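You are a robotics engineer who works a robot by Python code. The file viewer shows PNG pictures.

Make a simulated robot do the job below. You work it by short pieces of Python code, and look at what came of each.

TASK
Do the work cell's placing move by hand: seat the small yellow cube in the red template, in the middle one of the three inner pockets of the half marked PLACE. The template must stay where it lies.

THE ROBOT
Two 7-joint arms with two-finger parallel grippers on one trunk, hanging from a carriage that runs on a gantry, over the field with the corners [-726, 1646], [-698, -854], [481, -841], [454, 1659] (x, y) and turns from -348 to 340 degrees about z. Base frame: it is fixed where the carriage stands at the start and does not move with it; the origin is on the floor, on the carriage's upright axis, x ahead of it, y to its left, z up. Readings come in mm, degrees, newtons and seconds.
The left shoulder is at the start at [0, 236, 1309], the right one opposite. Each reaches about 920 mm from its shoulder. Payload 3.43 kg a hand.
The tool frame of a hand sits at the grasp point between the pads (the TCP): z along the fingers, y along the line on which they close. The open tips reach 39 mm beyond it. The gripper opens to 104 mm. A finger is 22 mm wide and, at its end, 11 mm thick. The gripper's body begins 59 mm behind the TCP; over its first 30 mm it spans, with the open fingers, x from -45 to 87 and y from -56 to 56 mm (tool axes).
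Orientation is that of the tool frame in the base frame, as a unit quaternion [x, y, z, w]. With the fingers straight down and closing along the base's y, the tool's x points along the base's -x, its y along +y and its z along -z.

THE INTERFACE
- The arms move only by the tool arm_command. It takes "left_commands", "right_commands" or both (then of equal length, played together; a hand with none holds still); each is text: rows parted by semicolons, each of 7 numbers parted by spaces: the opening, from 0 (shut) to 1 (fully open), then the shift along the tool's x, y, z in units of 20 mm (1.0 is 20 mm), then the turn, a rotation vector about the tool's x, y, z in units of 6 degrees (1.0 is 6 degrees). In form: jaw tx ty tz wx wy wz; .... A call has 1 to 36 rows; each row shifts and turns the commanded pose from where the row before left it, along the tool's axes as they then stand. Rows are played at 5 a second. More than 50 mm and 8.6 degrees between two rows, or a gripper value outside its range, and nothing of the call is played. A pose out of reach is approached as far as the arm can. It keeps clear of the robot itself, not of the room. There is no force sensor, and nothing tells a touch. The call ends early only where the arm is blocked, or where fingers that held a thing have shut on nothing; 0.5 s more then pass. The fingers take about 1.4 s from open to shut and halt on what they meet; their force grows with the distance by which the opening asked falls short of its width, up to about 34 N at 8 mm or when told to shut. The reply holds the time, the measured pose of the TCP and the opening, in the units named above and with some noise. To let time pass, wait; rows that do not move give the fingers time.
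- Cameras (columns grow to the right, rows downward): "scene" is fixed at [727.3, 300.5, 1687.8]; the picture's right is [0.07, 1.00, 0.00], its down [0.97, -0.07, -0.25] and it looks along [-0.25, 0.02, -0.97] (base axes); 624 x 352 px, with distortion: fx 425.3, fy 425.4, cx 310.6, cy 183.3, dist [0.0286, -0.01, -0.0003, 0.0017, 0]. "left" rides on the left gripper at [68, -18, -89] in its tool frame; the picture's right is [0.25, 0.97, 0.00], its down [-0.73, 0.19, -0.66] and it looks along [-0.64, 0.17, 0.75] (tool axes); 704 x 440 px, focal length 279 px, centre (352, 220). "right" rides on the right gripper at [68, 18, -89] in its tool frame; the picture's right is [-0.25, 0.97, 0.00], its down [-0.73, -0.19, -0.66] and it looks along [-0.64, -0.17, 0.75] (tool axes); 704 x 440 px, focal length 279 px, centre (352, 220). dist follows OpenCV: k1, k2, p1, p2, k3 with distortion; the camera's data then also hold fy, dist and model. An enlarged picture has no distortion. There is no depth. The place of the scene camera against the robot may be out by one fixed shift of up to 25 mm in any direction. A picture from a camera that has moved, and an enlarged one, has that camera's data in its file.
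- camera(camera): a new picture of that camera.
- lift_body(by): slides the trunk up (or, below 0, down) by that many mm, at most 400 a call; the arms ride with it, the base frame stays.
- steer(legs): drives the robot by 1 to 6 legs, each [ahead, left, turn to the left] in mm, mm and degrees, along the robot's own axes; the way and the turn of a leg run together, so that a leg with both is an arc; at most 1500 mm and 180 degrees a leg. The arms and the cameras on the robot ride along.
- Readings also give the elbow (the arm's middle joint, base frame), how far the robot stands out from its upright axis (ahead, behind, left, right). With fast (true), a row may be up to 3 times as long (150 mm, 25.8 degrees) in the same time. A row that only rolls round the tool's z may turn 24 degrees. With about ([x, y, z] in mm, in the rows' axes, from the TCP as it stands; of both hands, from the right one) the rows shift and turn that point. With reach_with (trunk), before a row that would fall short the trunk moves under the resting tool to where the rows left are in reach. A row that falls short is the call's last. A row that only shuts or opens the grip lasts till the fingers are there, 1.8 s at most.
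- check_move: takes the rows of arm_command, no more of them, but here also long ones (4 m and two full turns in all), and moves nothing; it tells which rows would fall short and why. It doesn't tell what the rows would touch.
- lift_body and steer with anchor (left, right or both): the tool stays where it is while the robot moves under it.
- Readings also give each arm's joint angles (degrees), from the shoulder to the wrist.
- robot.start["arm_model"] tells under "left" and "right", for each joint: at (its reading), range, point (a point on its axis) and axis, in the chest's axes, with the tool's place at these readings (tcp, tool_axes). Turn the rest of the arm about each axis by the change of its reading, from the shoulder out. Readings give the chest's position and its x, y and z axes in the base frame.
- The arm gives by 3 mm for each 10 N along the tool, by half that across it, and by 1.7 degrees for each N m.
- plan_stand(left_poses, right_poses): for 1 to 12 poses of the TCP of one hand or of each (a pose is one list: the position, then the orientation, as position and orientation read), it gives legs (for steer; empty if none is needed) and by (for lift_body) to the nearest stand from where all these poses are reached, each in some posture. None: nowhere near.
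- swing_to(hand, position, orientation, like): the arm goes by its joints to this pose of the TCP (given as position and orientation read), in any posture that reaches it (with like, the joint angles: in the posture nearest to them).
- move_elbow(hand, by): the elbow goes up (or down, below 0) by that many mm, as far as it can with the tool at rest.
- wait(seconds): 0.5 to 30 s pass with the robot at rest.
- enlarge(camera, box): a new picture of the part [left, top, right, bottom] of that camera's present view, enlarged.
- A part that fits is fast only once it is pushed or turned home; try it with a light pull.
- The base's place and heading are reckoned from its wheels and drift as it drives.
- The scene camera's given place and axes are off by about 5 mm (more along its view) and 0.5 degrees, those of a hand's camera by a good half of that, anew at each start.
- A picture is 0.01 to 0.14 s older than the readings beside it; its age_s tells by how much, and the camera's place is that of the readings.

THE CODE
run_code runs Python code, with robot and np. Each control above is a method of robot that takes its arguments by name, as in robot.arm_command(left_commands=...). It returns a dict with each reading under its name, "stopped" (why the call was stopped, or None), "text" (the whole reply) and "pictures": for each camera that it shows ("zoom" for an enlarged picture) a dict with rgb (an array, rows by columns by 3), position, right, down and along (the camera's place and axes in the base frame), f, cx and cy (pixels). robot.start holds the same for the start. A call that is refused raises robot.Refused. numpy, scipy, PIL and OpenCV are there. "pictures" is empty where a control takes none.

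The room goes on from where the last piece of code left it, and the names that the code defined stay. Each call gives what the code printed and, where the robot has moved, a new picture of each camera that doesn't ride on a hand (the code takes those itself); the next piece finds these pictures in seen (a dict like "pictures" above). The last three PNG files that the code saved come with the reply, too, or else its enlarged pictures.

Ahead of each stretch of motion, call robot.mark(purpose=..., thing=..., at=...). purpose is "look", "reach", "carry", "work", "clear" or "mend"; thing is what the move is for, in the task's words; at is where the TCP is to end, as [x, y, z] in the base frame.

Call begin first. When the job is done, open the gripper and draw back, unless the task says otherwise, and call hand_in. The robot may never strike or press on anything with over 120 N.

Request:
begin()

```text
The code runs in /workdir/runs/start0.
t: 0.0
left_position: [432.7, 518.0, 1095.7]
left_orientation: [0.0, 1.0, 0.001, 0.001]
left_gripper_width: 104.1
left_joint angles: [33.1, 0.5, 82.8, 34.8, 105.9, 163.9, 72.8]
left_elbow: [138.3, 326.2, 1168.4]
right_position: [325.5, 53.0, 1063.5]
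right_orientation: [0.0, 1.0, 0.0, 0.0]
right_gripper_width: 104.0
right_joint angles: [-41.6, -28.6, 93.9, 52.7, 105.8, 163.9, 147.4]
right_elbow: [63.6, -179.0, 1132.8]
trunk travel left (down, up): [-402.0, 238.0]
robot x, y, heading: [0.2, -0.1, 0.1]
stands out: [491.0, 145.0, 583.0, 373.0]
chest position: [0.2, 0.6, 1308.3]
chest axes: [[1.0, 0.0, 0.0], [0.0, 1.0, 0.0], [0.0, 0.0, 1.0]]
at 0 s; pictures: scene
```

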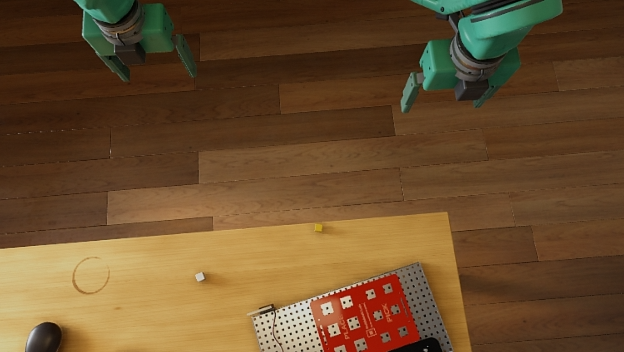

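```python
from PIL import Image
import json
print({k:(v if k not in('pictures','text') else None) for k,v in robot.start.items()})
def sv(p,name,sc=1):
    im=Image.fromarray(p['rgb'])
    if sc!=1: im=im.resize((im.width*sc,im.height*sc),Image.LANCZOS)
    im.save(name)
def meta(p): return {k:v for k,v in p.items() if k!='rgb'}
z1=robot.enlarge(camera='scene',box=[290,250,470,352])['pictures']['zoom']; sv(z1,'z1.png'); print(meta(z1), z1['rgb'].shape)
l=robot.camera(camera='left')['pictures']['left']; sv(l,'l.png');print(meta(l))
r=robot.camera(camera='right')['pictures']['right']; sv(r,'r.png');print(meta(r))
```

```text
{'stopped': None, 'text': None, 't': 0.0, 'left_position': [432.7, 518.0, 1095.7], 'left_orientation': [0.0, 1.0, 0.001, 0.001], 'left_gripper_width': 104.1, 'left_joint angles': [33.1, 0.5, 82.8, 34.8, 105.9, 163.9, 72.8], 'left_elbow': [138.3, 326.2, 1168.4], 'right_position': [325.5, 53.0, 1063.5], 'right_orientation': [0.0, 1.0, 0.0, 0.0], 'right_gripper_width': 104.0, 'right_joint angles': [-41.6, -28.6, 93.9, 52.7, 105.8, 163.9, 147.4], 'right_elbow': [63.6, -179.0, 1132.8], 'trunk travel left (down, up)': [-402.0, 238.0], 'robot x, y, heading': [0.2, -0.1, 0.1], 'stands out': [491.0, 145.0, 583.0, 373.0], 'chest position': [0.2, 0.6, 1308.3], 'chest axes': [[1.0, 0.0, 0.0], [0.0, 1.0, 0.0], [0.0, 0.0, 1.0]], 'pictures': None, 'arm_model': {'left': {'at': [33.05, 0.48, 82.82, 34.85, 105.87, 163.86, 72.82], 'range': [[-107.0, 107.0], [-66.0, 124.0], [-26.0, 95.0], [2.0, 147.0], [-164.0, 164.0], [-164.0, 164.0], [-172.0, 172.0]], 'point': [[0.0, 235.9, 102.8], [0.0, 235.9, 0.0], [1.1, 236.6, -161.7], [139.4, 326.6, -143.3], [243.3, 394.2, -119.5], [432.6, 517.4, 1.2], [432.7, 517.4, -68.8]], 'axis': [[0.0, 0.0, 1.0], [0.5454, -0.8382, 0.0], [0.5454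, -0.8382, 0.0], [0.5454, -0.8382, 0.0], [-0.7391, -0.4809, -0.4717], [-0.8281, -0.2563, 0.4985], [-0.0019, -0.0004, 1.0]], 'slides': [False, False, False, False, False, False, False], 'tcp': [433.0, 517.5, -213.2], 'tool_axes': [[-1.0, -0.0005, -0.0018], [-0.0005, 1.0, 0.0004], [0.0019, 0.0004, -1.0]]}, 'right': {'at': [-41.62, -28.56, 93.91, 52.71, 105.82, 163.86, 147.44], 'range': [[-107.0, 107.0], [-66.0, 124.0], [-26.0, 95.0], [2.0, 147.0], [-164.0, 164.0], [-164.0, 164.0], [-172.0, 172.0]], 'point': [[0.0, -235.9, 102.8], [0.0, -235.9, 0.0], [-57.8, -287.3, -142.0], [63.8, -179.3, -175.3], [156.5, -96.9, -151.7], [325.4, 53.2, -31.2], [325.4, 53.2, -101.2]], 'axis': [[0.0, 0.0, -1.0], [0.6641, -0.7476, 0.0], [0.6641, -0.7476, 0.0], [0.6641, -0.7476, 0.0], [0.6597, 0.586, 0.4705], [0.4663, 0.7299, -0.4998], [0.0004, 0.0002, -1.0]], 'slides': [False, False, False, False, False, False, False], 'tcp': [325.5, 53.2, -245.7], 'tool_axes': [[-1.0, 0.0001, -0.0004], [0.0001, 1.0, 0.0002], [0.0004, 0.0002, -1.0]]}}}
{'position': array([ 727.3,  300.5, 1687.8]), 'right': array([0.0713, 0.9975, 0.    ]), 'down': array([ 0.9656, -0.069 , -0.2508]), 'along': array([-0.2501,  0.0179, -0.968 ]), 'f': 1464.6, 'cx': 74.6, 'cy': -228.6, 'age_s': 0.022} (350, 624, 3)
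{'position': array([ 363.5,  499.6, 1185.9]), 'right': array([-0.2548,  0.967 , -0.0012]), 'down': array([0.7275, 0.1925, 0.6585]), 'along': array([ 0.637 ,  0.1669, -0.7525]), 'f': 279.1, 'cx': 352.0, 'cy': 220.0, 'age_s': 0.044}
{'position': array([ 257.5,   71.6, 1151.8]), 'right': array([ 0.2528,  0.9676, -0.0011]), 'down': array([ 0.7296, -0.1899,  0.6571]), 'along': array([ 0.6355, -0.1668, -0.7538]), 'f': 279.1, 'cx': 352.0, 'cy': 220.0, 'age_s': 0.023}
at 0 s; pictures: z1.png, l.png, r.png
```

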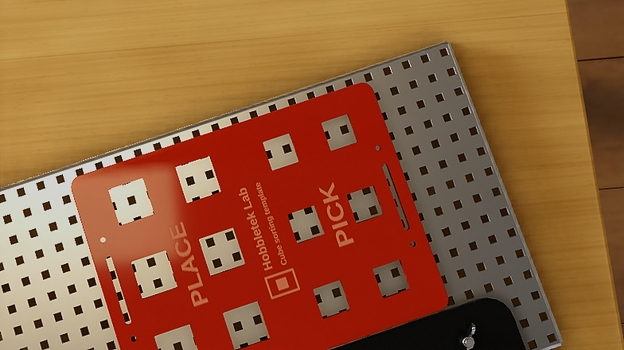

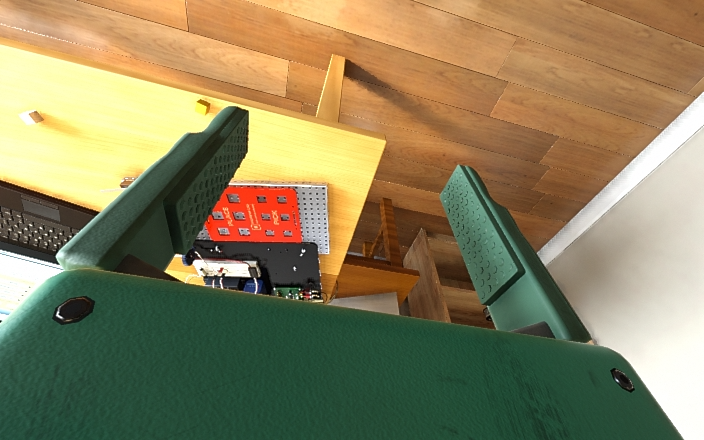

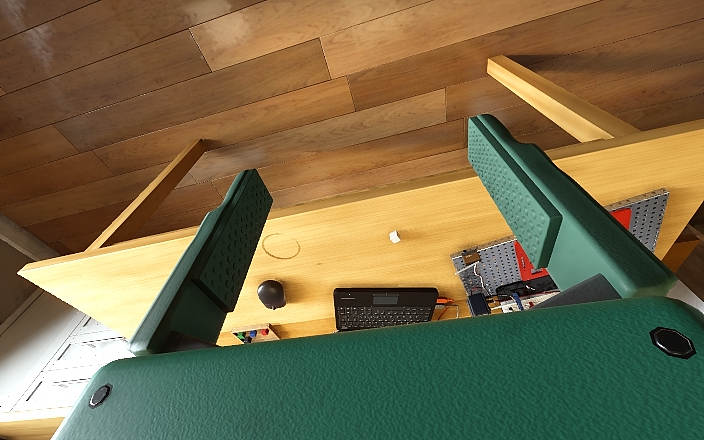

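```python
sc0=robot.start['pictures']['scene']; print(meta(sc0))
zc=robot.enlarge(camera='scene',box=[280,205,358,249])['pictures']['zoom']; sv(zc,'zc.png',2); print(meta(zc), zc['rgb'].shape)
lc=robot.enlarge(camera='left',box=[163,82,243,132])['pictures']['zoom']; sv(lc,'lc.png',2); print(meta(lc), lc['rgb'].shape)
lt=robot.enlarge(camera='left',box=[190,165,334,255])['pictures']['zoom']; sv(lt,'lt.png',2); print(meta(lt), lt['rgb'].shape)
```

```text
{'position': array([ 727.3,  300.5, 1687.8]), 'right': array([0.0713, 0.9975, 0.    ]), 'down': array([ 0.9656, -0.069 , -0.2508]), 'along': array([-0.2501,  0.0179, -0.968 ]), 'f': 425.3, 'cx': 310.6, 'cy': 183.3, 'fy': 425.4, 'dist': array([ 0.0286, -0.01  , -0.0003,  0.0017,  0.    ]), 'model': 'radial', 'age_s': 0.022}
{'position': array([ 727.3,  300.5, 1687.8]), 'right': array([0.0713, 0.9975, 0.    ]), 'down': array([ 0.9656, -0.069 , -0.2508]), 'along': array([-0.2501,  0.0179, -0.968 ]), 'f': 3388.0, 'cx': 245.2, 'cy': -172.6, 'age_s': 0.022} (350, 624, 3)
{'position': array([ 363.5,  499.6, 1185.9]), 'right': array([-0.2548,  0.967 , -0.0012]), 'down': array([0.7275, 0.1925, 0.6585]), 'along': array([ 0.637 ,  0.1669, -0.7525]), 'f': 2456.0, 'cx': 1663.2, 'cy': 1214.4, 'age_s': 0.044} (440, 704, 3)
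{'position': array([ 363.5,  499.6, 1185.9]), 'right': array([-0.2548,  0.967 , -0.0012]), 'down': array([0.7275, 0.1925, 0.6585]), 'along': array([ 0.637 ,  0.1669, -0.7525]), 'f': 1364.4, 'cx': 792.0, 'cy': 268.9, 'age_s': 0.044} (440, 704, 3)
at 0 s; pictures: zc.png, lc.png, lt.png
```

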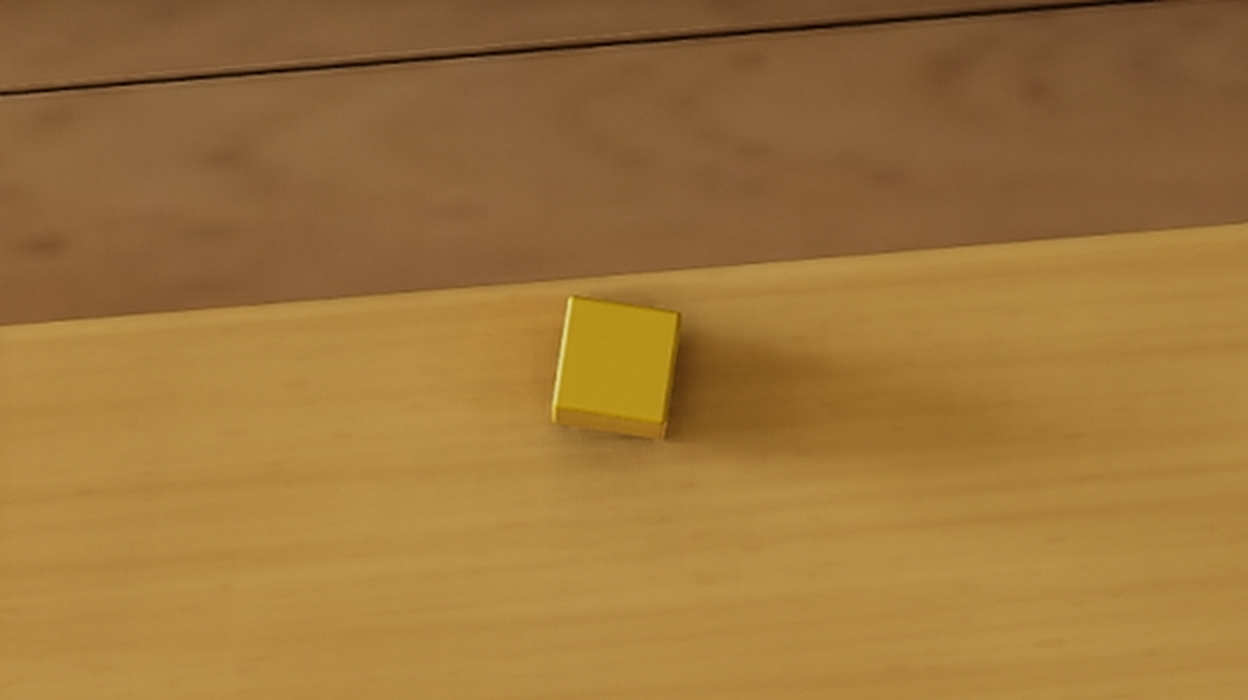

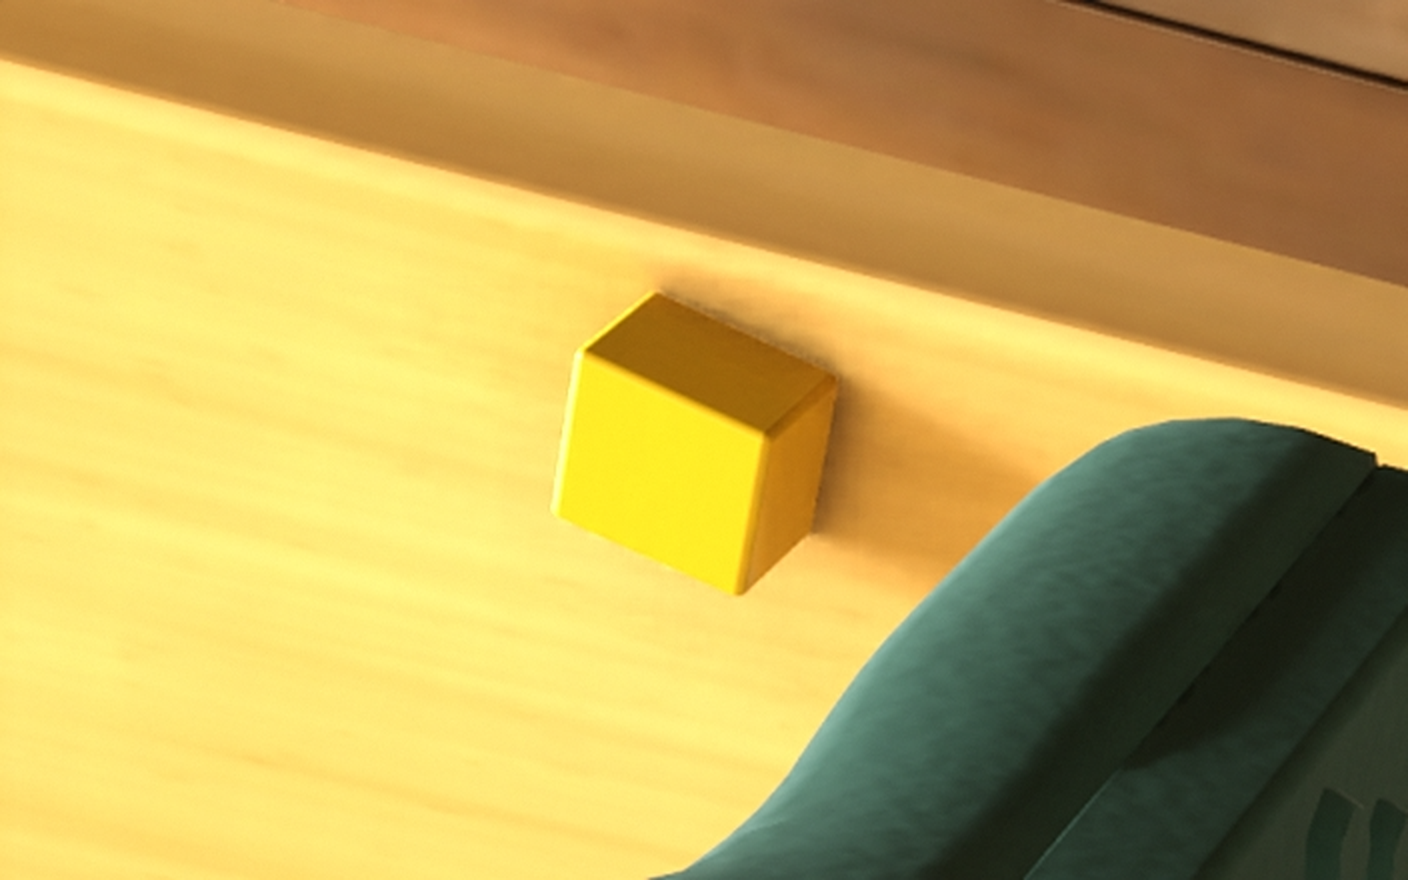

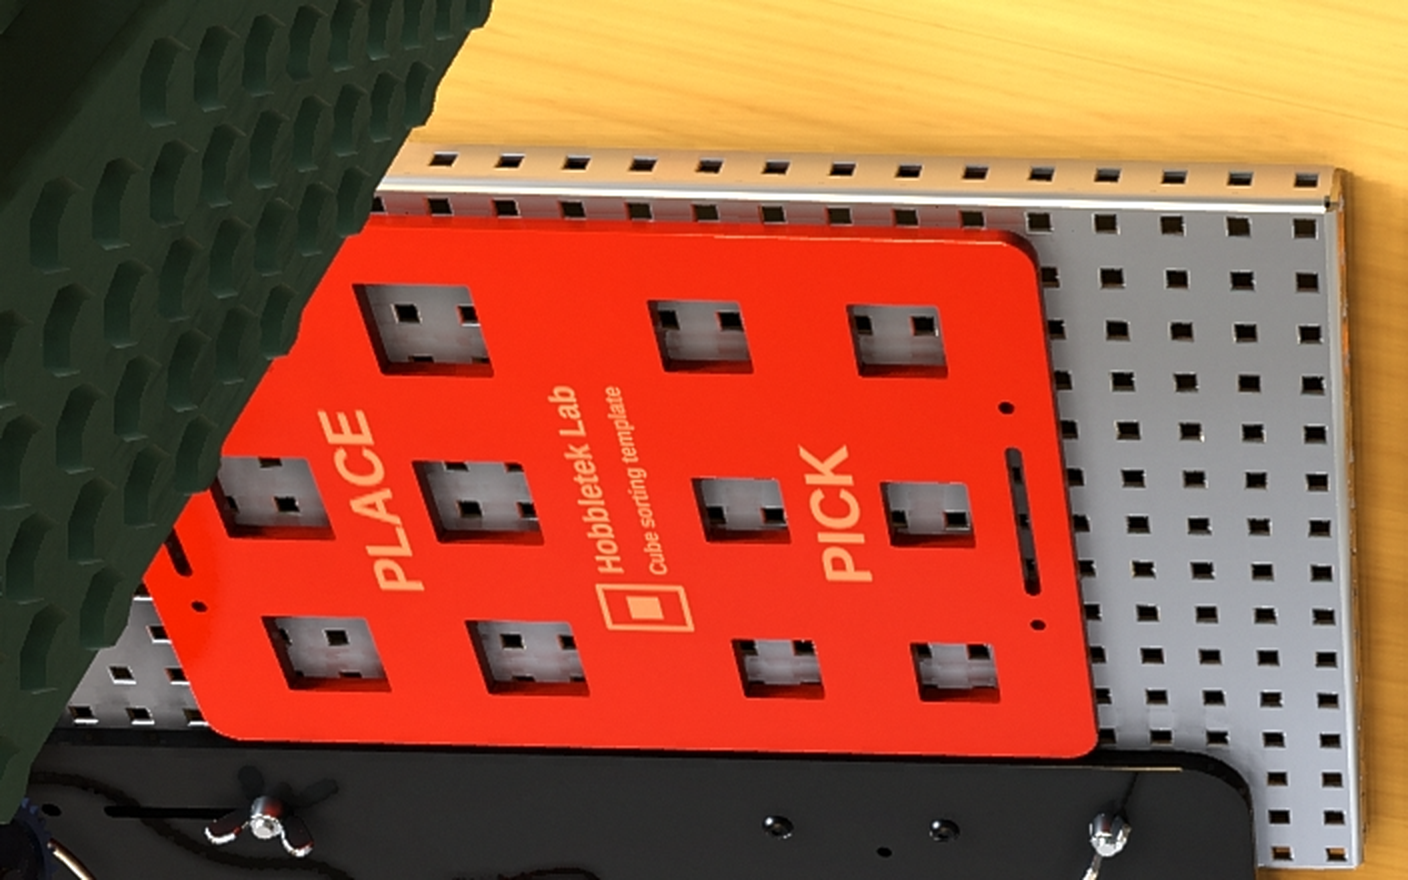

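```python
def ray(p,u,v):
    d=np.array(p['along'])+ (u-p['cx'])/p['f']*np.array(p['right'])+(v-p['cy'])/p['f']*np.array(p['down'])
    return np.array(p['position'],float), d/np.linalg.norm(d)
def tri(rs):
    A=np.zeros((3,3));b=np.zeros(3)
    for o,d in rs:
        M=np.eye(3)-np.outer(d,d);A+=M;b+=M@o
    X=np.linalg.solve(A,b)
    return X,[round(float(np.linalg.norm(np.cross(X-o,d))),2) for o,d in rs]
def onz(p,u,v,z):
    o,d=ray(p,u,v); return o+d*(z-o[2])/d[2]
def proj(p,X):
    d=np.array(X)-p['position']; 
    M=np.array([p['right'],p['down'],p['along']]).T
    c=np.linalg.solve(M,d.T).T
    return np.stack([p['cx']+p['f']*c[...,0]/c[...,2],p['cy']+p['f']*c[...,1]/c[...,2]],-1)
np.set_printoptions(precision=2,suppress=True)
# cube top corners
S=[(570,296),(682,312),(666,423),(553,406)]
L=[(580,349),(769,434),(741,598),(552,514)]
for s,l_ in zip(S,L):
    print(tri([ray(zc,s[0]/2,s[1]/2),ray(lc,l_[0]/2,l_[1]/2)]))
# pocket corners
S=[(198,237),(234,227),(245,265),(209,276)]
L=[(411,460),(522,462),(544,545),(436,543)]
for s,l_ in zip(S,L):
    print(tri([ray(z1,s[0],s[1]),ray(lt,l_[0]/2,l_[1]/2)]))
# white cube
print(tri([ray(l,32,118),ray(r,394,237)]), tri([ray(l,32,118),ray(sc0,200,277)]))
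print(tri([ray(l,387,140),ray(sc0,447,211)]))
rw=robot.enlarge(camera='right',box=[354,212,434,262])['pictures']['zoom']; sv(rw,'rw.png',1)
lw=robot.enlarge(camera='left',box=[0,93,80,143])['pictures']['zoom']; sv(lw,'lw.png',1)
sw=robot.enlarge(camera='scene',box=[161,255,239,299])['pictures']['zoom']; sv(sw,'sw.png',1)
```

```text
(array([570.82, 314.  , 745.78]), [10.62, 10.62])
(array([574.33, 329.3 , 745.48]), [10.67, 10.67])
(array([589.94, 325.84, 745.8 ]), [10.58, 10.58])
(array([586.25, 310.39, 746.22]), [10.63, 10.63])
(array([779.68, 363.65, 748.96]), [9.38, 9.38])
(array([775.57, 385.94, 747.75]), [9.67, 9.67])
(array([798.28, 390.52, 747.58]), [9.54, 9.54])
(array([802.86, 368.2 , 748.31]), [9.4, 9.4])
(array([656.86,  53.87, 751.38]), [2.42, 2.42]) (array([667.58,  54.94, 740.68]), [11.02, 11.02])
(array([564.07, 623.22, 714.04]), [6.72, 6.72])
at 0 s; pictures: rw.png, lw.png, sw.png
```

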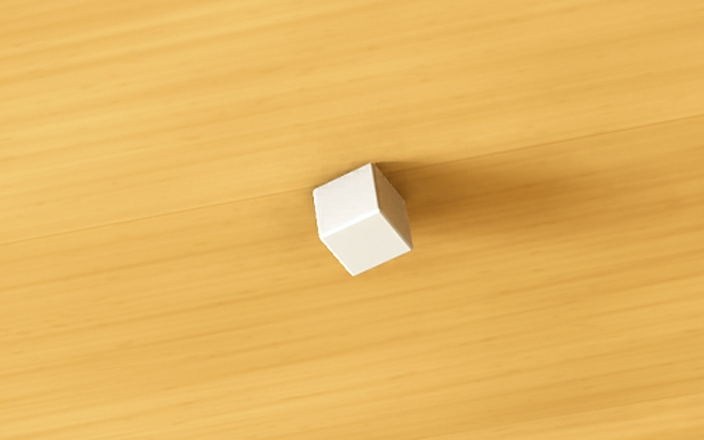

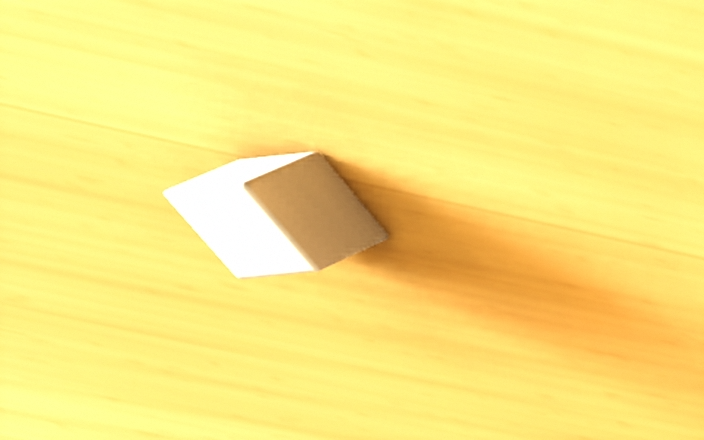

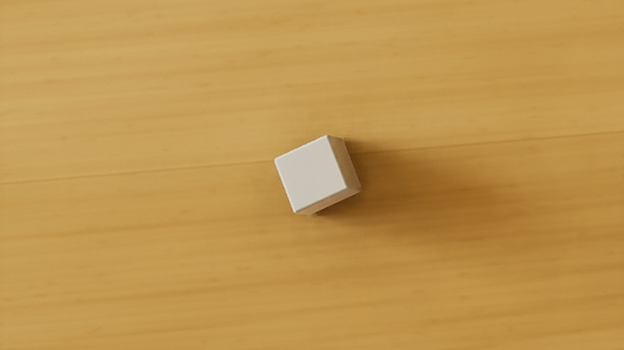

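```python
Sw=[(274,160),(327,135),(347,188),(294,213)]
Rw=[(321,238),(379,209),(412,249),(353,276)]
Lw=[(163,192),(245,183),(317,271),(238,278)]
for s,r_,l_ in zip(Sw,Rw,Lw):
    X,e=tri([ray(rw,*r_),ray(lw,*l_)]); o,d=ray(sw,*s)
    print(X,e, X-o-d*np.dot(X-o,d))
print(tri([ray(rw,372,162),ray(lw,319,151)]))
rb=robot.enlarge(camera='right',box=[592,175,704,245])['pictures']['zoom']; sv(rb,'rb.png',2)
rb2=robot.enlarge(camera='right',box=[440,225,584,315])['pictures']['zoom']; sv(rb2,'rb2.png',2)
lb=robot.enlarge(camera='left',box=[160,200,352,320])['pictures']['zoom']; sv(lb,'lb.png',2)
```

```text
[649.61  46.87 762.03] [2.68, 2.68] [-21.79 -10.65   4.09]
[644.63  60.7  761.32] [2.67, 2.67] [-21.15 -10.89   4.08]
[659.05  65.92 761.53] [2.44, 2.44] [-21.1  -11.05   3.73]
[664.08  51.8  761.66] [2.5, 2.5] [-21.61 -11.     3.78]
(array([644.42,  60.96, 746.47]), [2.67, 2.67])
at 0 s; pictures: rb.png, rb2.png, lb.png
```

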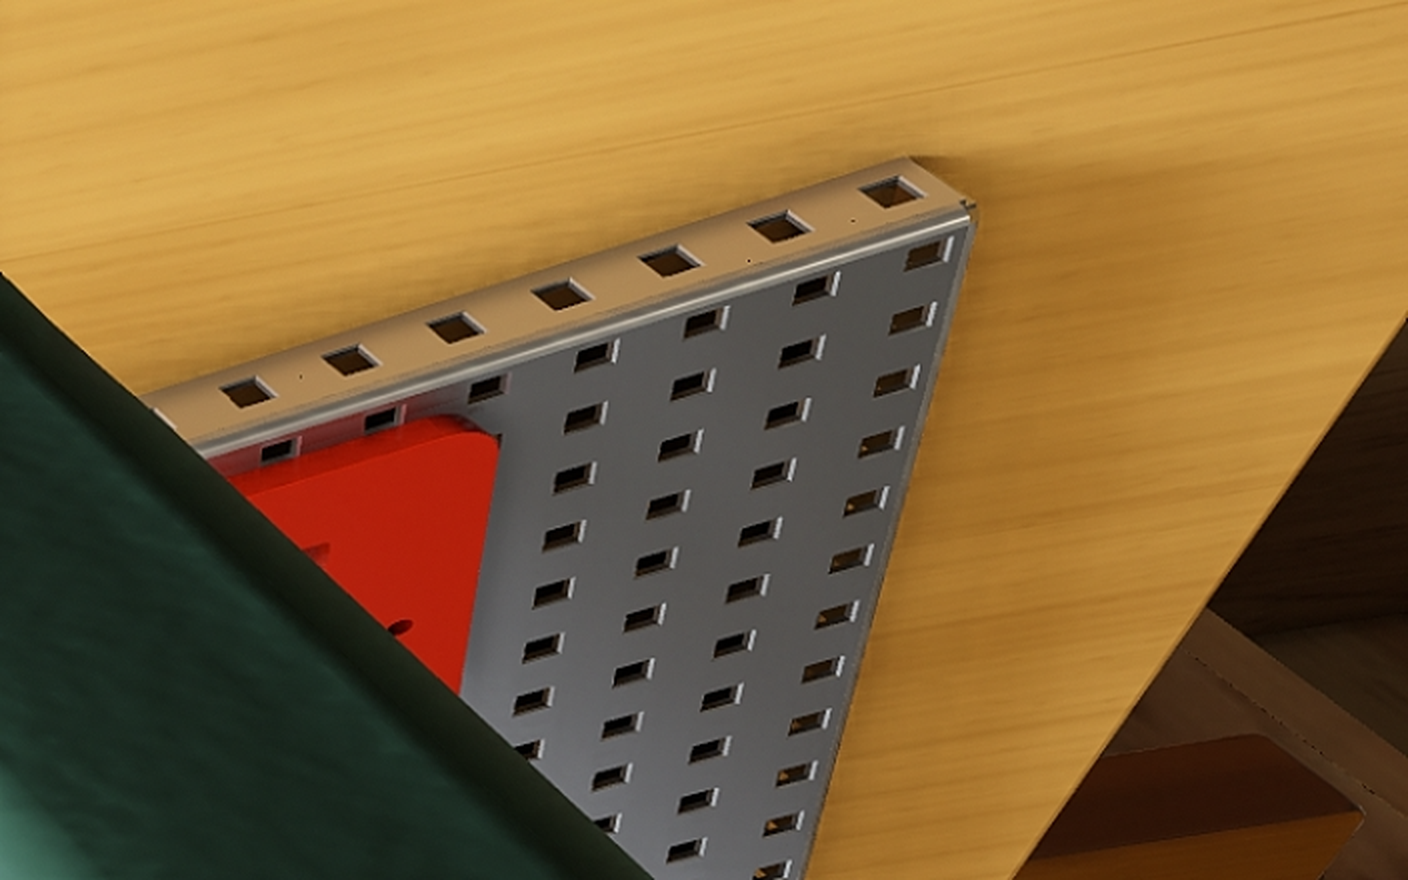

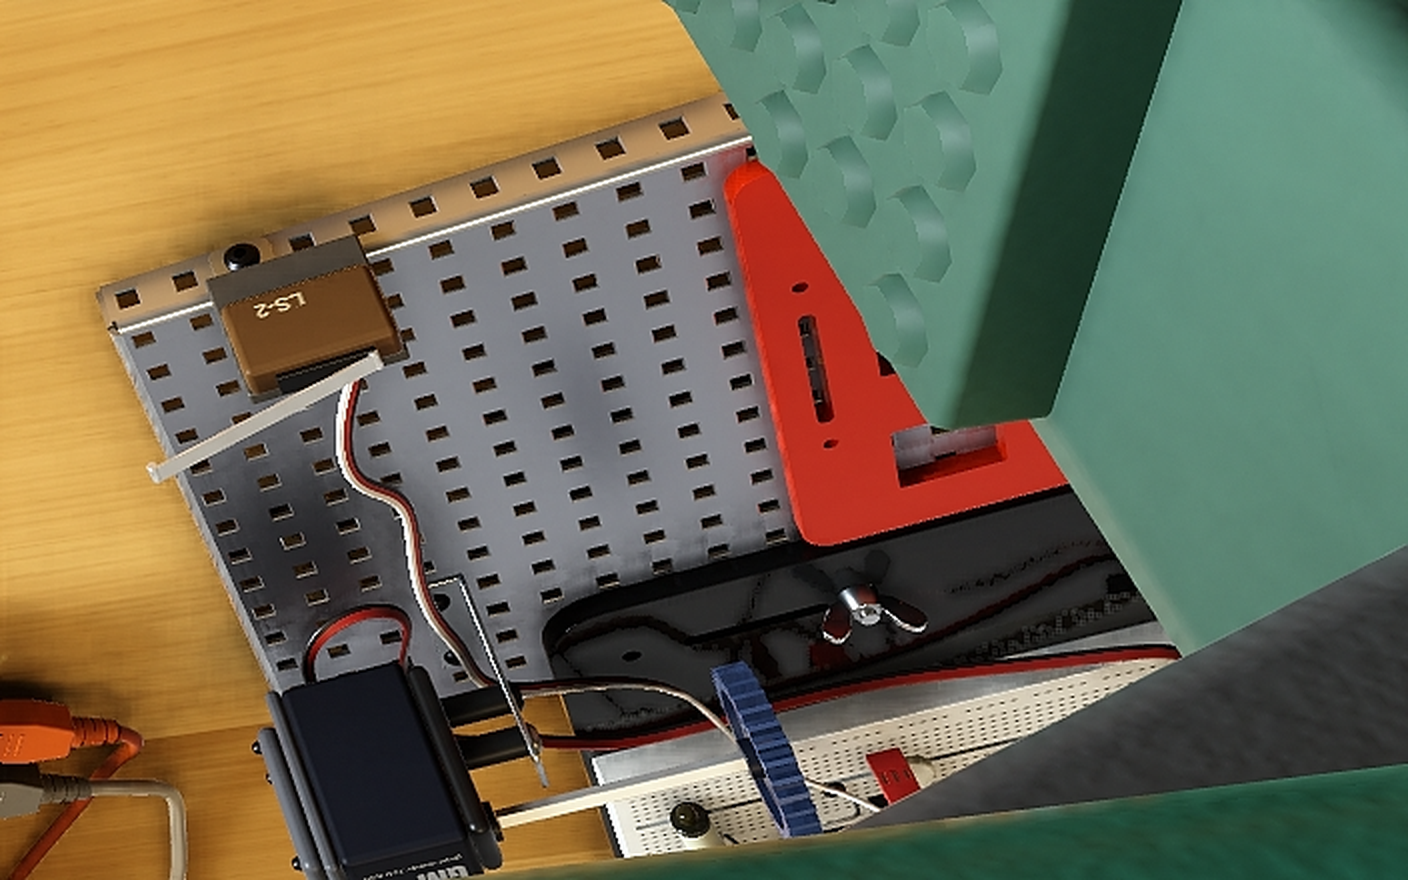

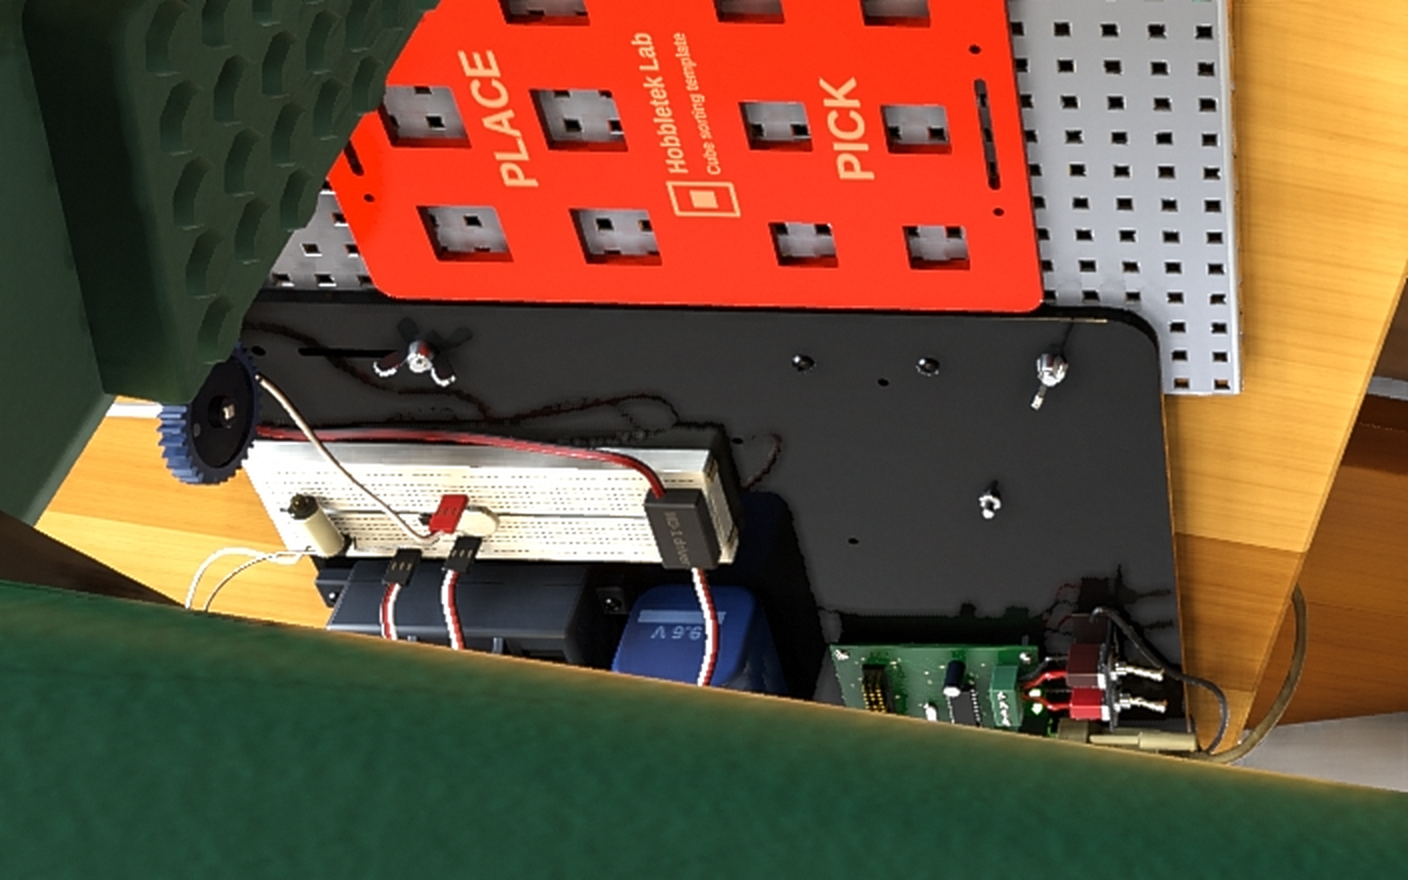

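```python
from scipy.optimize import least_squares
from scipy.spatial.transform import Rotation as Rot
obs=[] # (point name, cam name, picture, u, v)
def add(n,c,p,u,v,s=1): obs.append((n,c,p,u/s,v/s))
for i in range(4):
    add(f'w{i}','scene',sw,*Sw[i]);add(f'w{i}','right',rw,*Rw[i]);add(f'w{i}','left',lw,*Lw[i])
for i,(s,l_) in enumerate(zip([(570,296),(682,312),(666,423),(553,406)],[(580,349),(769,434),(741,598),(552,514)])):
    add(f'y{i}','scene',zc,*s,2);add(f'y{i}','left',lc,*l_,2)
for i,(s,l_) in enumerate(zip([(198,237),(234,227),(245,265),(209,276)],[(411,460),(522,462),(544,545),(436,543)])):
    add(f'p{i}','scene',z1,*s);add(f'p{i}','left',lt,*l_,2)
add('bc','right',rb,968,205,2);add('bc','left',lt,1328,205,2);add('bc','scene',z1,448,43)
add('h1','right',rb,400,627,2);add('h1','left',lt,1006,408,2);add('h1','scene',z1,377,148)
add('h2','right',rb2,830,443,2);add('h2','left',lt,199,606,2);add('h2','scene',z1,134,339)
add('h3','right',rb2,800,287,2);add('h3','scene',z1,103,240)
add('h4','left',lt,1038,625,2);add('h4','scene',z1,412,244)
add('wn','right',rb2,866,611,2);add('wn','left',lt,265,825,2)
def corr(p,e):
    M=np.array([p['right'],p['down'],p['along']],float).T
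    q=dict(p); q['position']=np.array(p['position'])+M@e[:3]
    M2=M@Rot.from_rotvec(np.radians(e[3:])).as_matrix()
    q['right'],q['down'],q['along']=M2.T
    return q
def BA(obs):
    names=sorted({o[0] for o in obs}); cams=['scene','left','right']
    X0=[tri([ray(o[2],o[3],o[4]) for o in obs if o[0]==n])[0] for n in names]
    def f(x):
        E=x[:18].reshape(3,6);X=x[18:].reshape(-1,3);res=[]
        for n,c,p,u,v in obs:
            q=corr(p,E[cams.index(c)])
            res+=list((proj(q,X[names.index(n)])-[u,v])/p['f']/0.0008)
        res+=list(E[0]/[15,15,15,.5,.5,.5])+list(E[1]/[2.5,2.5,3,.3,.3,.3])+list(E[2]/[2.5,2.5,3,.3,.3,.3])
        zs=np.array([X[i,2] for i,n in enumerate(names) if n[0] in 'ph']); res+=list((zs-zs.mean())/0.3)
        zs=np.array([X[i,2] for i,n in enumerate(names) if n[0] in 'y']); res+=list((zs-zs.mean())/0.3)
        return np.array(res)
    s=least_squares(f,np.r_[np.zeros(18),np.ravel(X0)])
    return s.x[:18].reshape(3,6),dict(zip(names,s.x[18:].reshape(-1,3))),s
E,P,s=BA(obs);print(E,s.cost)
for k,v in P.items():print(k,v)
for k in 'yp':
    Q=np.array([P[f'{k}{i}'] for i in range(4)]);D=np.roll(Q,-1,0)-Q
    print(k,Q.mean(0),np.linalg.norm(D,axis=1),np.degrees(np.arctan2(D[:,1],D[:,0])))
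print('gear',tri([ray(corr(rb2,E[2]),790/2,765/2),ray(corr(lb,E[1]),215/2,412/2)]))
```

```text
[[-11.12 -14.72   1.59   0.17  -0.08   0.22]
 [ -0.38   1.75   0.6   -0.04  -0.05  -0.23]
 [ -0.07  -1.52  -0.18  -0.09  -0.01  -0.15]] 5.584098658364998
bc [660.98 526.54 757.31]
h1 [721.23 473.77 763.38]
h2 [819.44 315.2  763.21]
h3 [762.24 301.46 763.27]
h4 [778.37 487.5  763.28]
p0 [765.34 359.38 763.37]
p1 [760.58 381.14 763.29]
p2 [782.65 385.67 763.25]
p3 [787.62 363.9  763.29]
w0 [651.99  46.19 761.99]
w1 [646.77  60.2  761.42]
w2 [661.2   65.47 761.7 ]
w3 [666.41  51.24 761.74]
wn [878.86 328.02 769.59]
y0 [561.12 310.79 761.77]
y1 [564.4  325.71 761.79]
y2 [579.74 322.31 761.8 ]
y3 [576.3  307.13 761.8 ]
y [570.39 316.49 761.79] [15.28 15.71 15.56 15.61] [  77.63  -12.49 -102.75  166.46]
p [774.05 372.52 763.3 ] [22.27 22.53 22.33 22.73] [ 102.35   11.6   -77.13 -168.53]
gear (array([861.84, 290.42, 813.84]), [0.91, 0.91])
at 0 s; pictures: none, as the robot has not moved
```

```python
f1=robot.enlarge(camera='left',box=[400,150,560,250])['pictures']['zoom']; sv(f1,'f1.png',2)
f2=robot.enlarge(camera='left',box=[140,90,300,190])['pictures']['zoom']; sv(f2,'f2.png',2)
lp=robot.enlarge(camera='left',box=[207,196,271,236])['pictures']['zoom']; sv(lp,'lp.png',2)
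```

```text
at 0 s; pictures: f1.png, f2.png, lp.png
```

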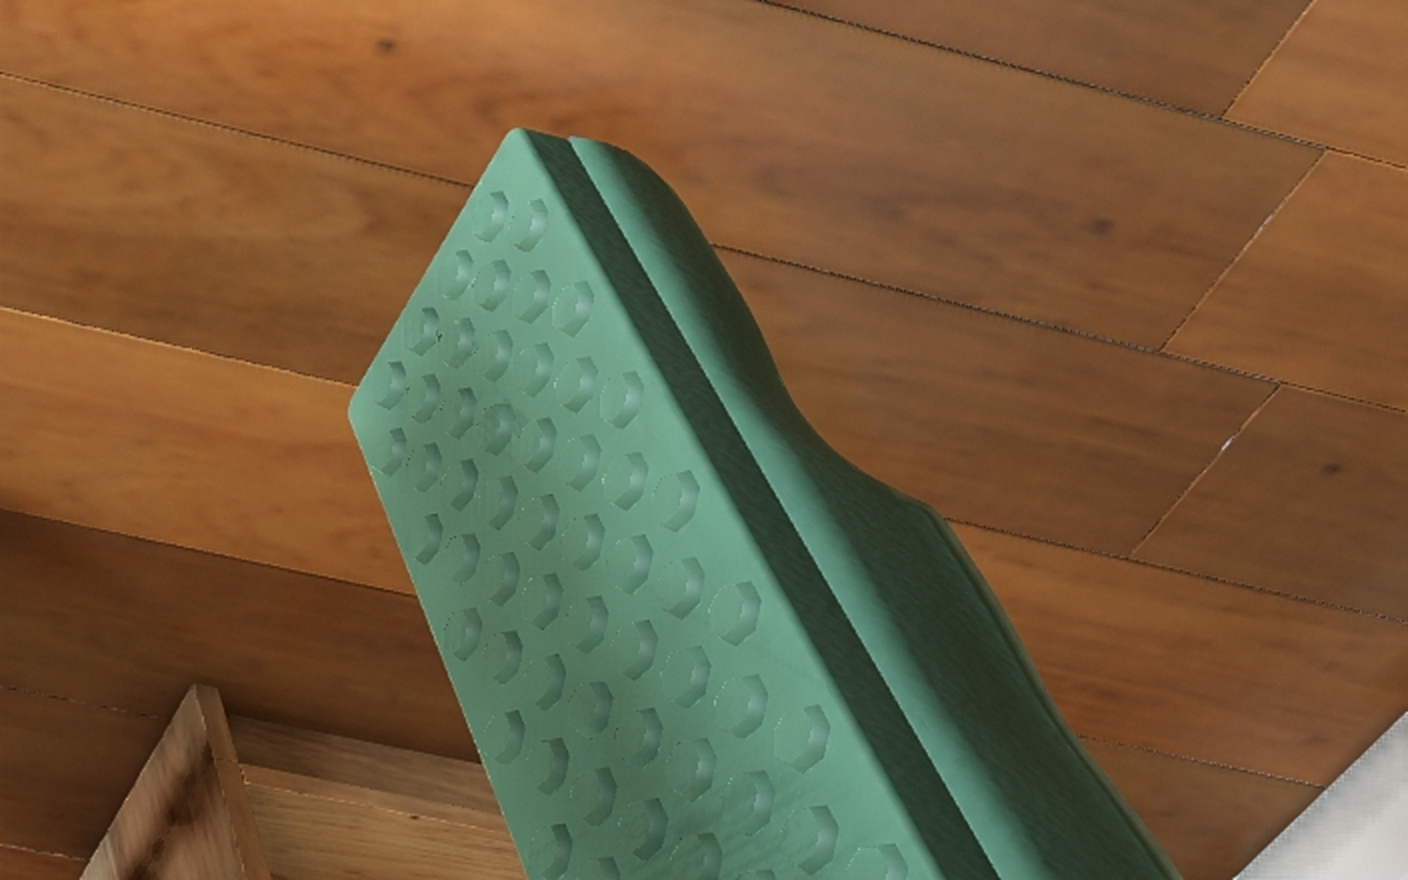

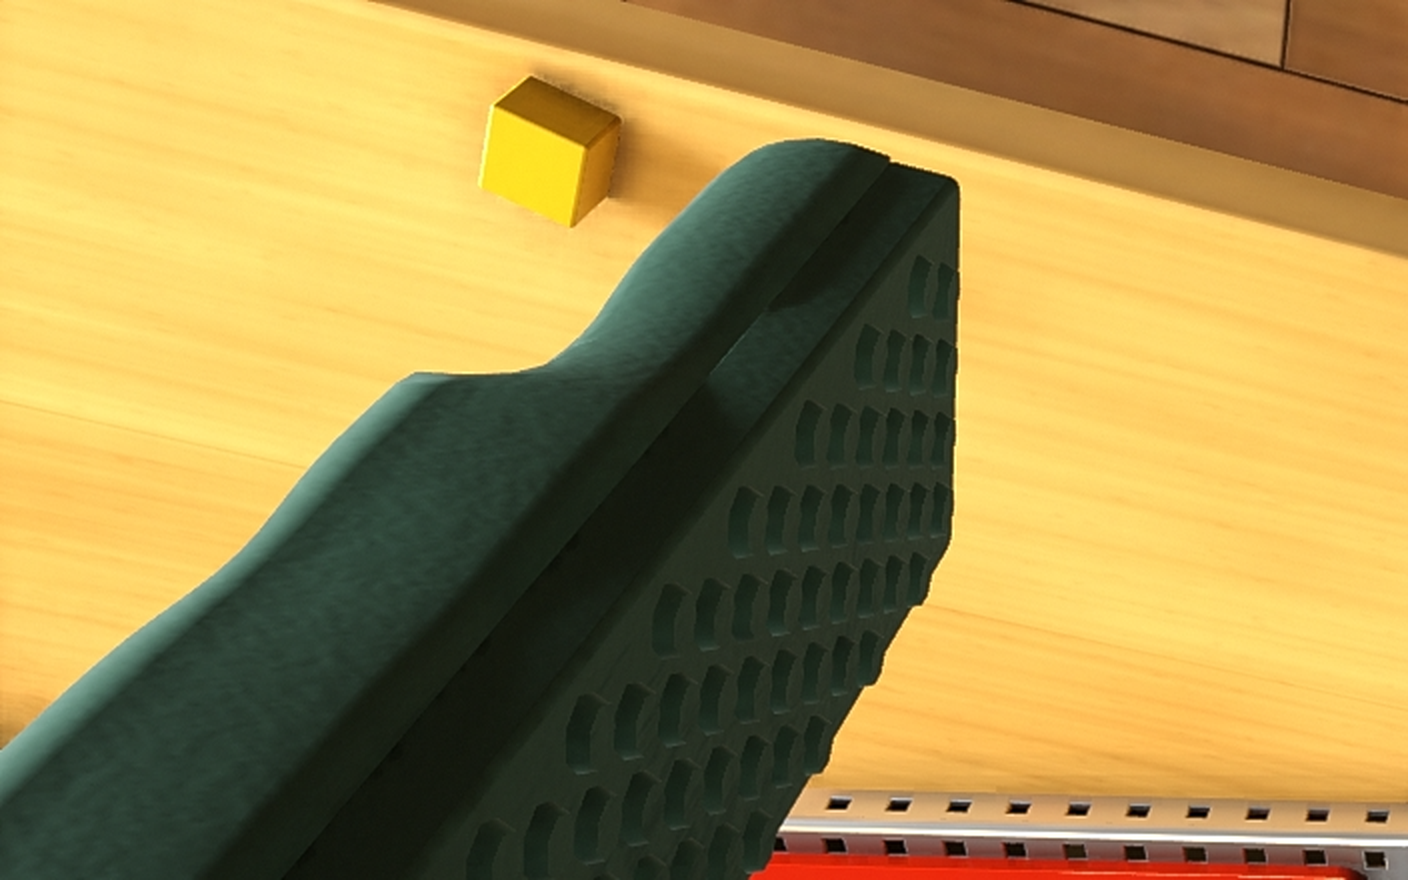

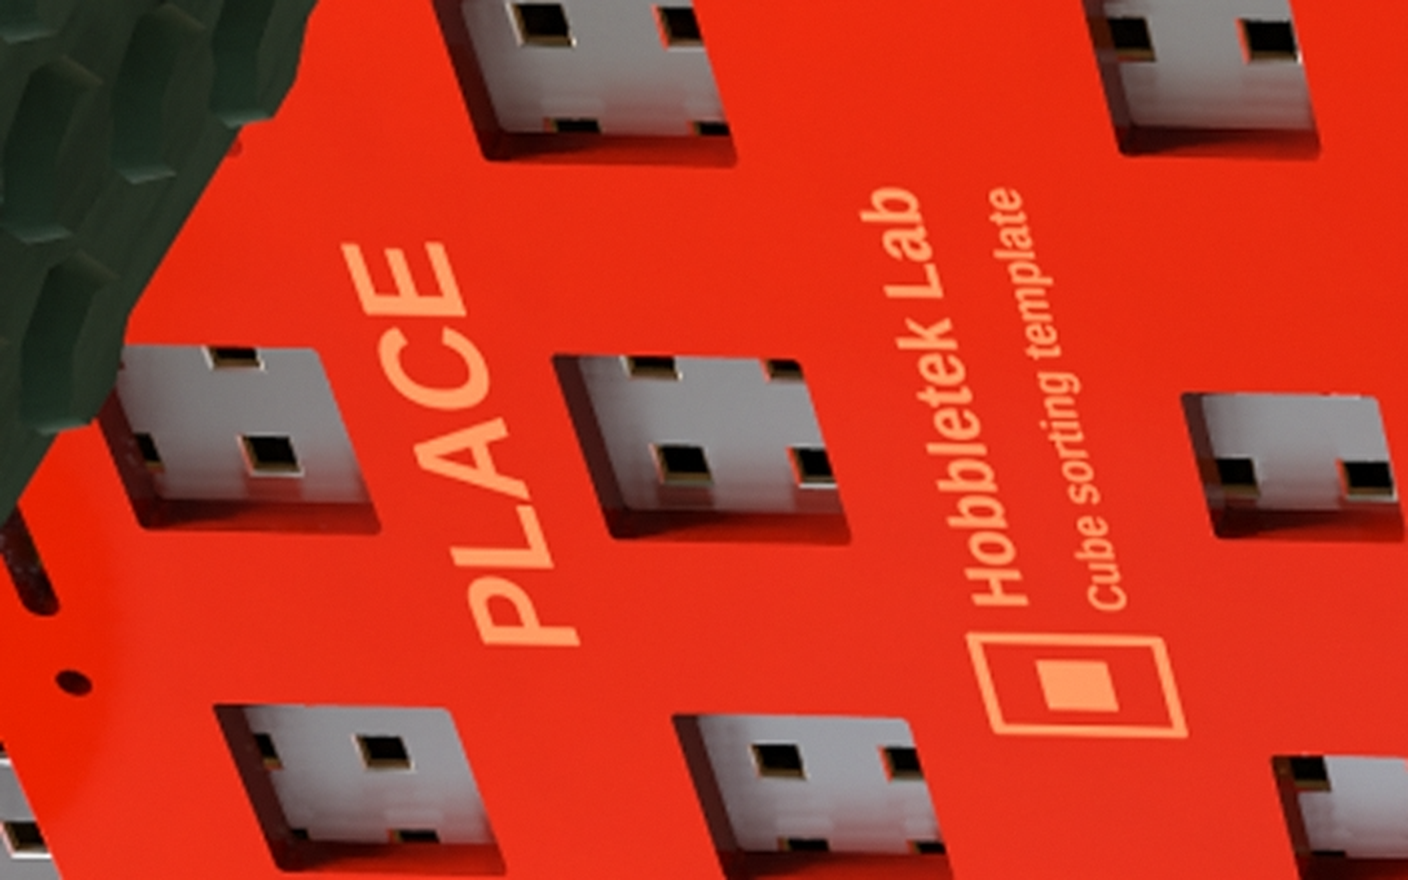

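```python
def pose(rd,h='left'): return np.array(rd[h+'_position'],float),Rot.from_quat(rd[h+'_orientation']).as_matrix()
p0,R0=pose(robot.start)
def intool(p,u,v,y,pp,RR):
    o,d=ray(p,u,v);o=RR.T@(o-pp);d=RR.T@d
    return o+d*(y-o[1])/d[1]
for e in (np.zeros(6),E[1]):
  for p,u,v,y in [(f1,517,125,52),(f1,346,411,52),(f2,960,180,-52),(f2,951,545,-52)]:
    print(intool(corr(p,e),u/2,v/2,y,p0,R0))
q=corr(lp,E[1])
Q=np.array([onz(q,u/2,v/2,763.3) for u,v in [(550,352),(802,358),(853,546),(610,539)]]);D=np.roll(Q,-1,0)-Q
print(Q,Q.mean(0),np.linalg.norm(D,axis=1),np.degrees(np.arctan2(D[:,1],D[:,0])))
for t in (3,4,4.5,5,6): print(t,proj(q,Q[3]-[0,0,t])*2,proj(q,Q[2]-[0,0,t])*2)
def Rdown(yaw,pitch=0): return Rot.from_euler('z',yaw,degrees=True).as_matrix()@np.diag([-1.,1,-1])@Rot.from_euler('y',pitch,degrees=True).as_matrix()
def PQ(p,R): return [float(x) for x in list(p)+list(Rot.from_matrix(R).as_quat())]
poses=[PQ([570.4,316.5,850],Rdown(-12.8)),PQ([570.4,316.5,792],Rdown(-12.8)),PQ([774,372.5,840],Rdown(13)),PQ([774,372.5,803],Rdown(13))]
print(robot.plan_stand(left_poses=poses)['text'])
print(robot.plan_stand(left_poses=poses[:2])['text'])
```

```text
[13.53 52.   34.98]
[-7.91 52.   35.49]
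[ 12.97 -52.    37.41]
[ -8.13 -52.    37.12]
[11.63 52.   34.72]
[-9.81 52.   35.1 ]
[ 11.24 -52.    35.85]
[ -9.88 -52.    35.73]
[[765.75 359.34 763.3 ]
 [760.56 381.21 763.3 ]
 [782.56 385.96 763.3 ]
 [787.53 364.31 763.3 ]] [774.1  372.71 763.3 ] [22.47 22.51 22.22 22.35] [ 103.34   12.19  -77.08 -167.16]
3 [620.41 517.56] [862.43 524.55]
4 [623.86 510.45] [865.56 517.44]
4.5 [625.58 506.91] [867.12 513.89]
5 [627.3  503.37] [868.68 510.35]
6 [630.73 496.29] [871.79 503.27]
legs: [[300.0, 75.0, 0.0]]
by: 0.0
legs: [[75.0, 0.0, 0.0]]
by: -100.0
at 0 s; pictures: scene
```

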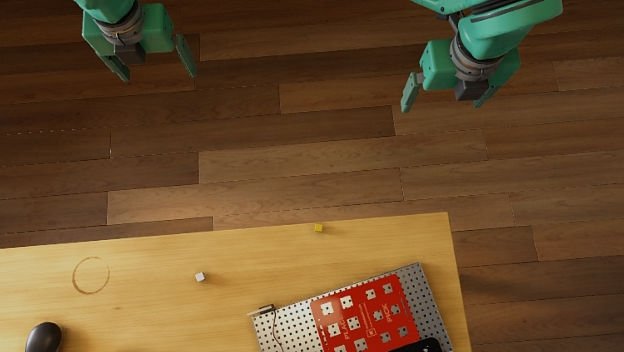

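```python
am=robot.start['arm_model']['left']
def fk(qq):
    Rr=np.eye(3);t=np.zeros(3)
    for a,pt,q0,q1 in zip(am['axis'],am['point'],am['at'],qq):
        a=np.array(a)/np.linalg.norm(a);Ri=Rot.from_rotvec(a*np.radians(q1-q0)).as_matrix();pt=np.array(pt)
        t=t+Rr@(pt-Ri@pt);Rr=Rr@Ri
    return Rr@np.array(am['tcp'])+t, Rr@np.array(am['tool_axes']).T
lo,hi=np.array(am['range']).T
def ik(p,R,q0):
    def f(qq):
        a,b=fk(qq);return np.r_[a-p,300*Rot.from_matrix(b.T@R).as_rotvec(),0.01*(qq-q0)]
    s=least_squares(f,np.clip(q0,lo+.01,hi-.01),bounds=(lo,hi));return s.x,np.linalg.norm(s.fun[:6])
for st in ([300,75,1308],[300,0,1308],[340,0,1308],[250,0,1308],[250,0,1208]):
    qq=np.array(am['at']);print(st)
    for pz in poses:
        qq,e=ik(np.array(pz[:3])-st,Rot.from_quat(pz[3:]).as_matrix(),qq);print('  ',qq,round(e,2))
```

```text
[300, 75, 1308]
   [  1.19 -55.28  50.92 101.97 138.71 120.67 124.72] 0.01
   [  1.19 -51.16  44.88  96.63 144.48 109.97 130.49] 0.0
   [  7.4   -7.61  41.58  64.74 137.72 122.37 143.31] 0.0
   [  7.4   -5.89  37.29  62.59 141.73 115.24 147.33] 0.0
[300, 0, 1308]
   [ 16.6  -54.32  53.51  98.46 138.67 120.75 109.26] 0.01
   [ 16.6  -50.18  47.35  93.28 144.41 110.11 115.  ] 0.0
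   [ 16.07  -4.25  41.15  60.99 138.46 121.1  135.38] 0.0
   [ 16.07  -2.48  36.82  58.84 142.37 114.04 139.29] 0.0
[340, 0, 1308]
   [ 19.28 -60.74  50.   106.65 140.19 118.07 108.1 ] 0.01
   [ 19.29 -56.3   44.26 100.78 145.6  107.7  113.51] 0.0
   [ 17.47 -13.02  43.21  69.27 137.01 123.56 132.54] 0.0
   [ 17.47 -11.29  38.93  67.13 141.11 116.38 136.64] 0.0
[250, 0, 1308]
   [ 14.12 -45.88  57.2   87.44 137.67 122.45 110.75] 0.01
   [ 14.12 -42.07  50.65  82.99 143.59 111.72 116.66] 0.0
   [ 14.61   7.9   37.11  49.85 141.04 116.51 139.43] 0.0
   [ 14.61   9.97  32.53  47.53 144.7  109.52 143.09] 0.0
[250, 0, 1208]
   [ 14.12 -44.46  61.49  96.44 118.32 149.82  91.4 ] 0.0
   [ 14.12 -40.99  51.02  96.82 128.89 136.06 101.97] 0.0
   [ 14.61   9.75  38.42  60.63 126.24 139.73 124.63] 0.0
   [ 14.61  10.14  33.81  60.73 131.56 132.17 129.95] 0.0
at 0 s; pictures: none, as the robot has not moved
```

```python
robot.mark(purpose='reach',thing='small yellow cube',at=[570.4,316.5,790])
rd=robot.steer(legs=[[300,0,0]]);print(rd['text'])
c1=robot.camera(camera='left');print(c1['text']);l1=c1['pictures']['left'];sv(l1,'l1.png',2)
c1r=robot.camera(camera='right');r1=c1r['pictures']['right'];sv(r1,'r1.png',2)
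```

```text
t: 1.9
left_position: [738.2, 518.6, 1096.2]
left_orientation: [-0.001, 1.0, 0.001, 0.002]
left_gripper_width: 104.1
left_joint angles: [33.0, 0.5, 82.8, 34.7, 105.8, 163.9, 72.8]
left_elbow: [442.6, 328.2, 1165.6]
right_position: [631.6, 54.1, 1064.0]
right_orientation: [-0.001, 1.0, 0.0, 0.001]
right_gripper_width: 104.0
right_joint angles: [-41.6, -28.5, 94.0, 52.6, 105.8, 163.9, 147.4]
right_elbow: [370.7, -180.0, 1135.7]
trunk travel left (down, up): [-402.0, 238.0]
robot x, y, heading: [303.2, 1.9, 0.1]
stands out: [493.0, 143.0, 583.0, 373.0]
chest position: [305.9, -0.3, 1309.4]
chest axes: [[1.0, 0.0013, 0.002], [-0.0013, 1.0, 0.0], [-0.002, 0.0, 1.0]]
taken
at 2 s; pictures: scene, l1.png, r1.png
```

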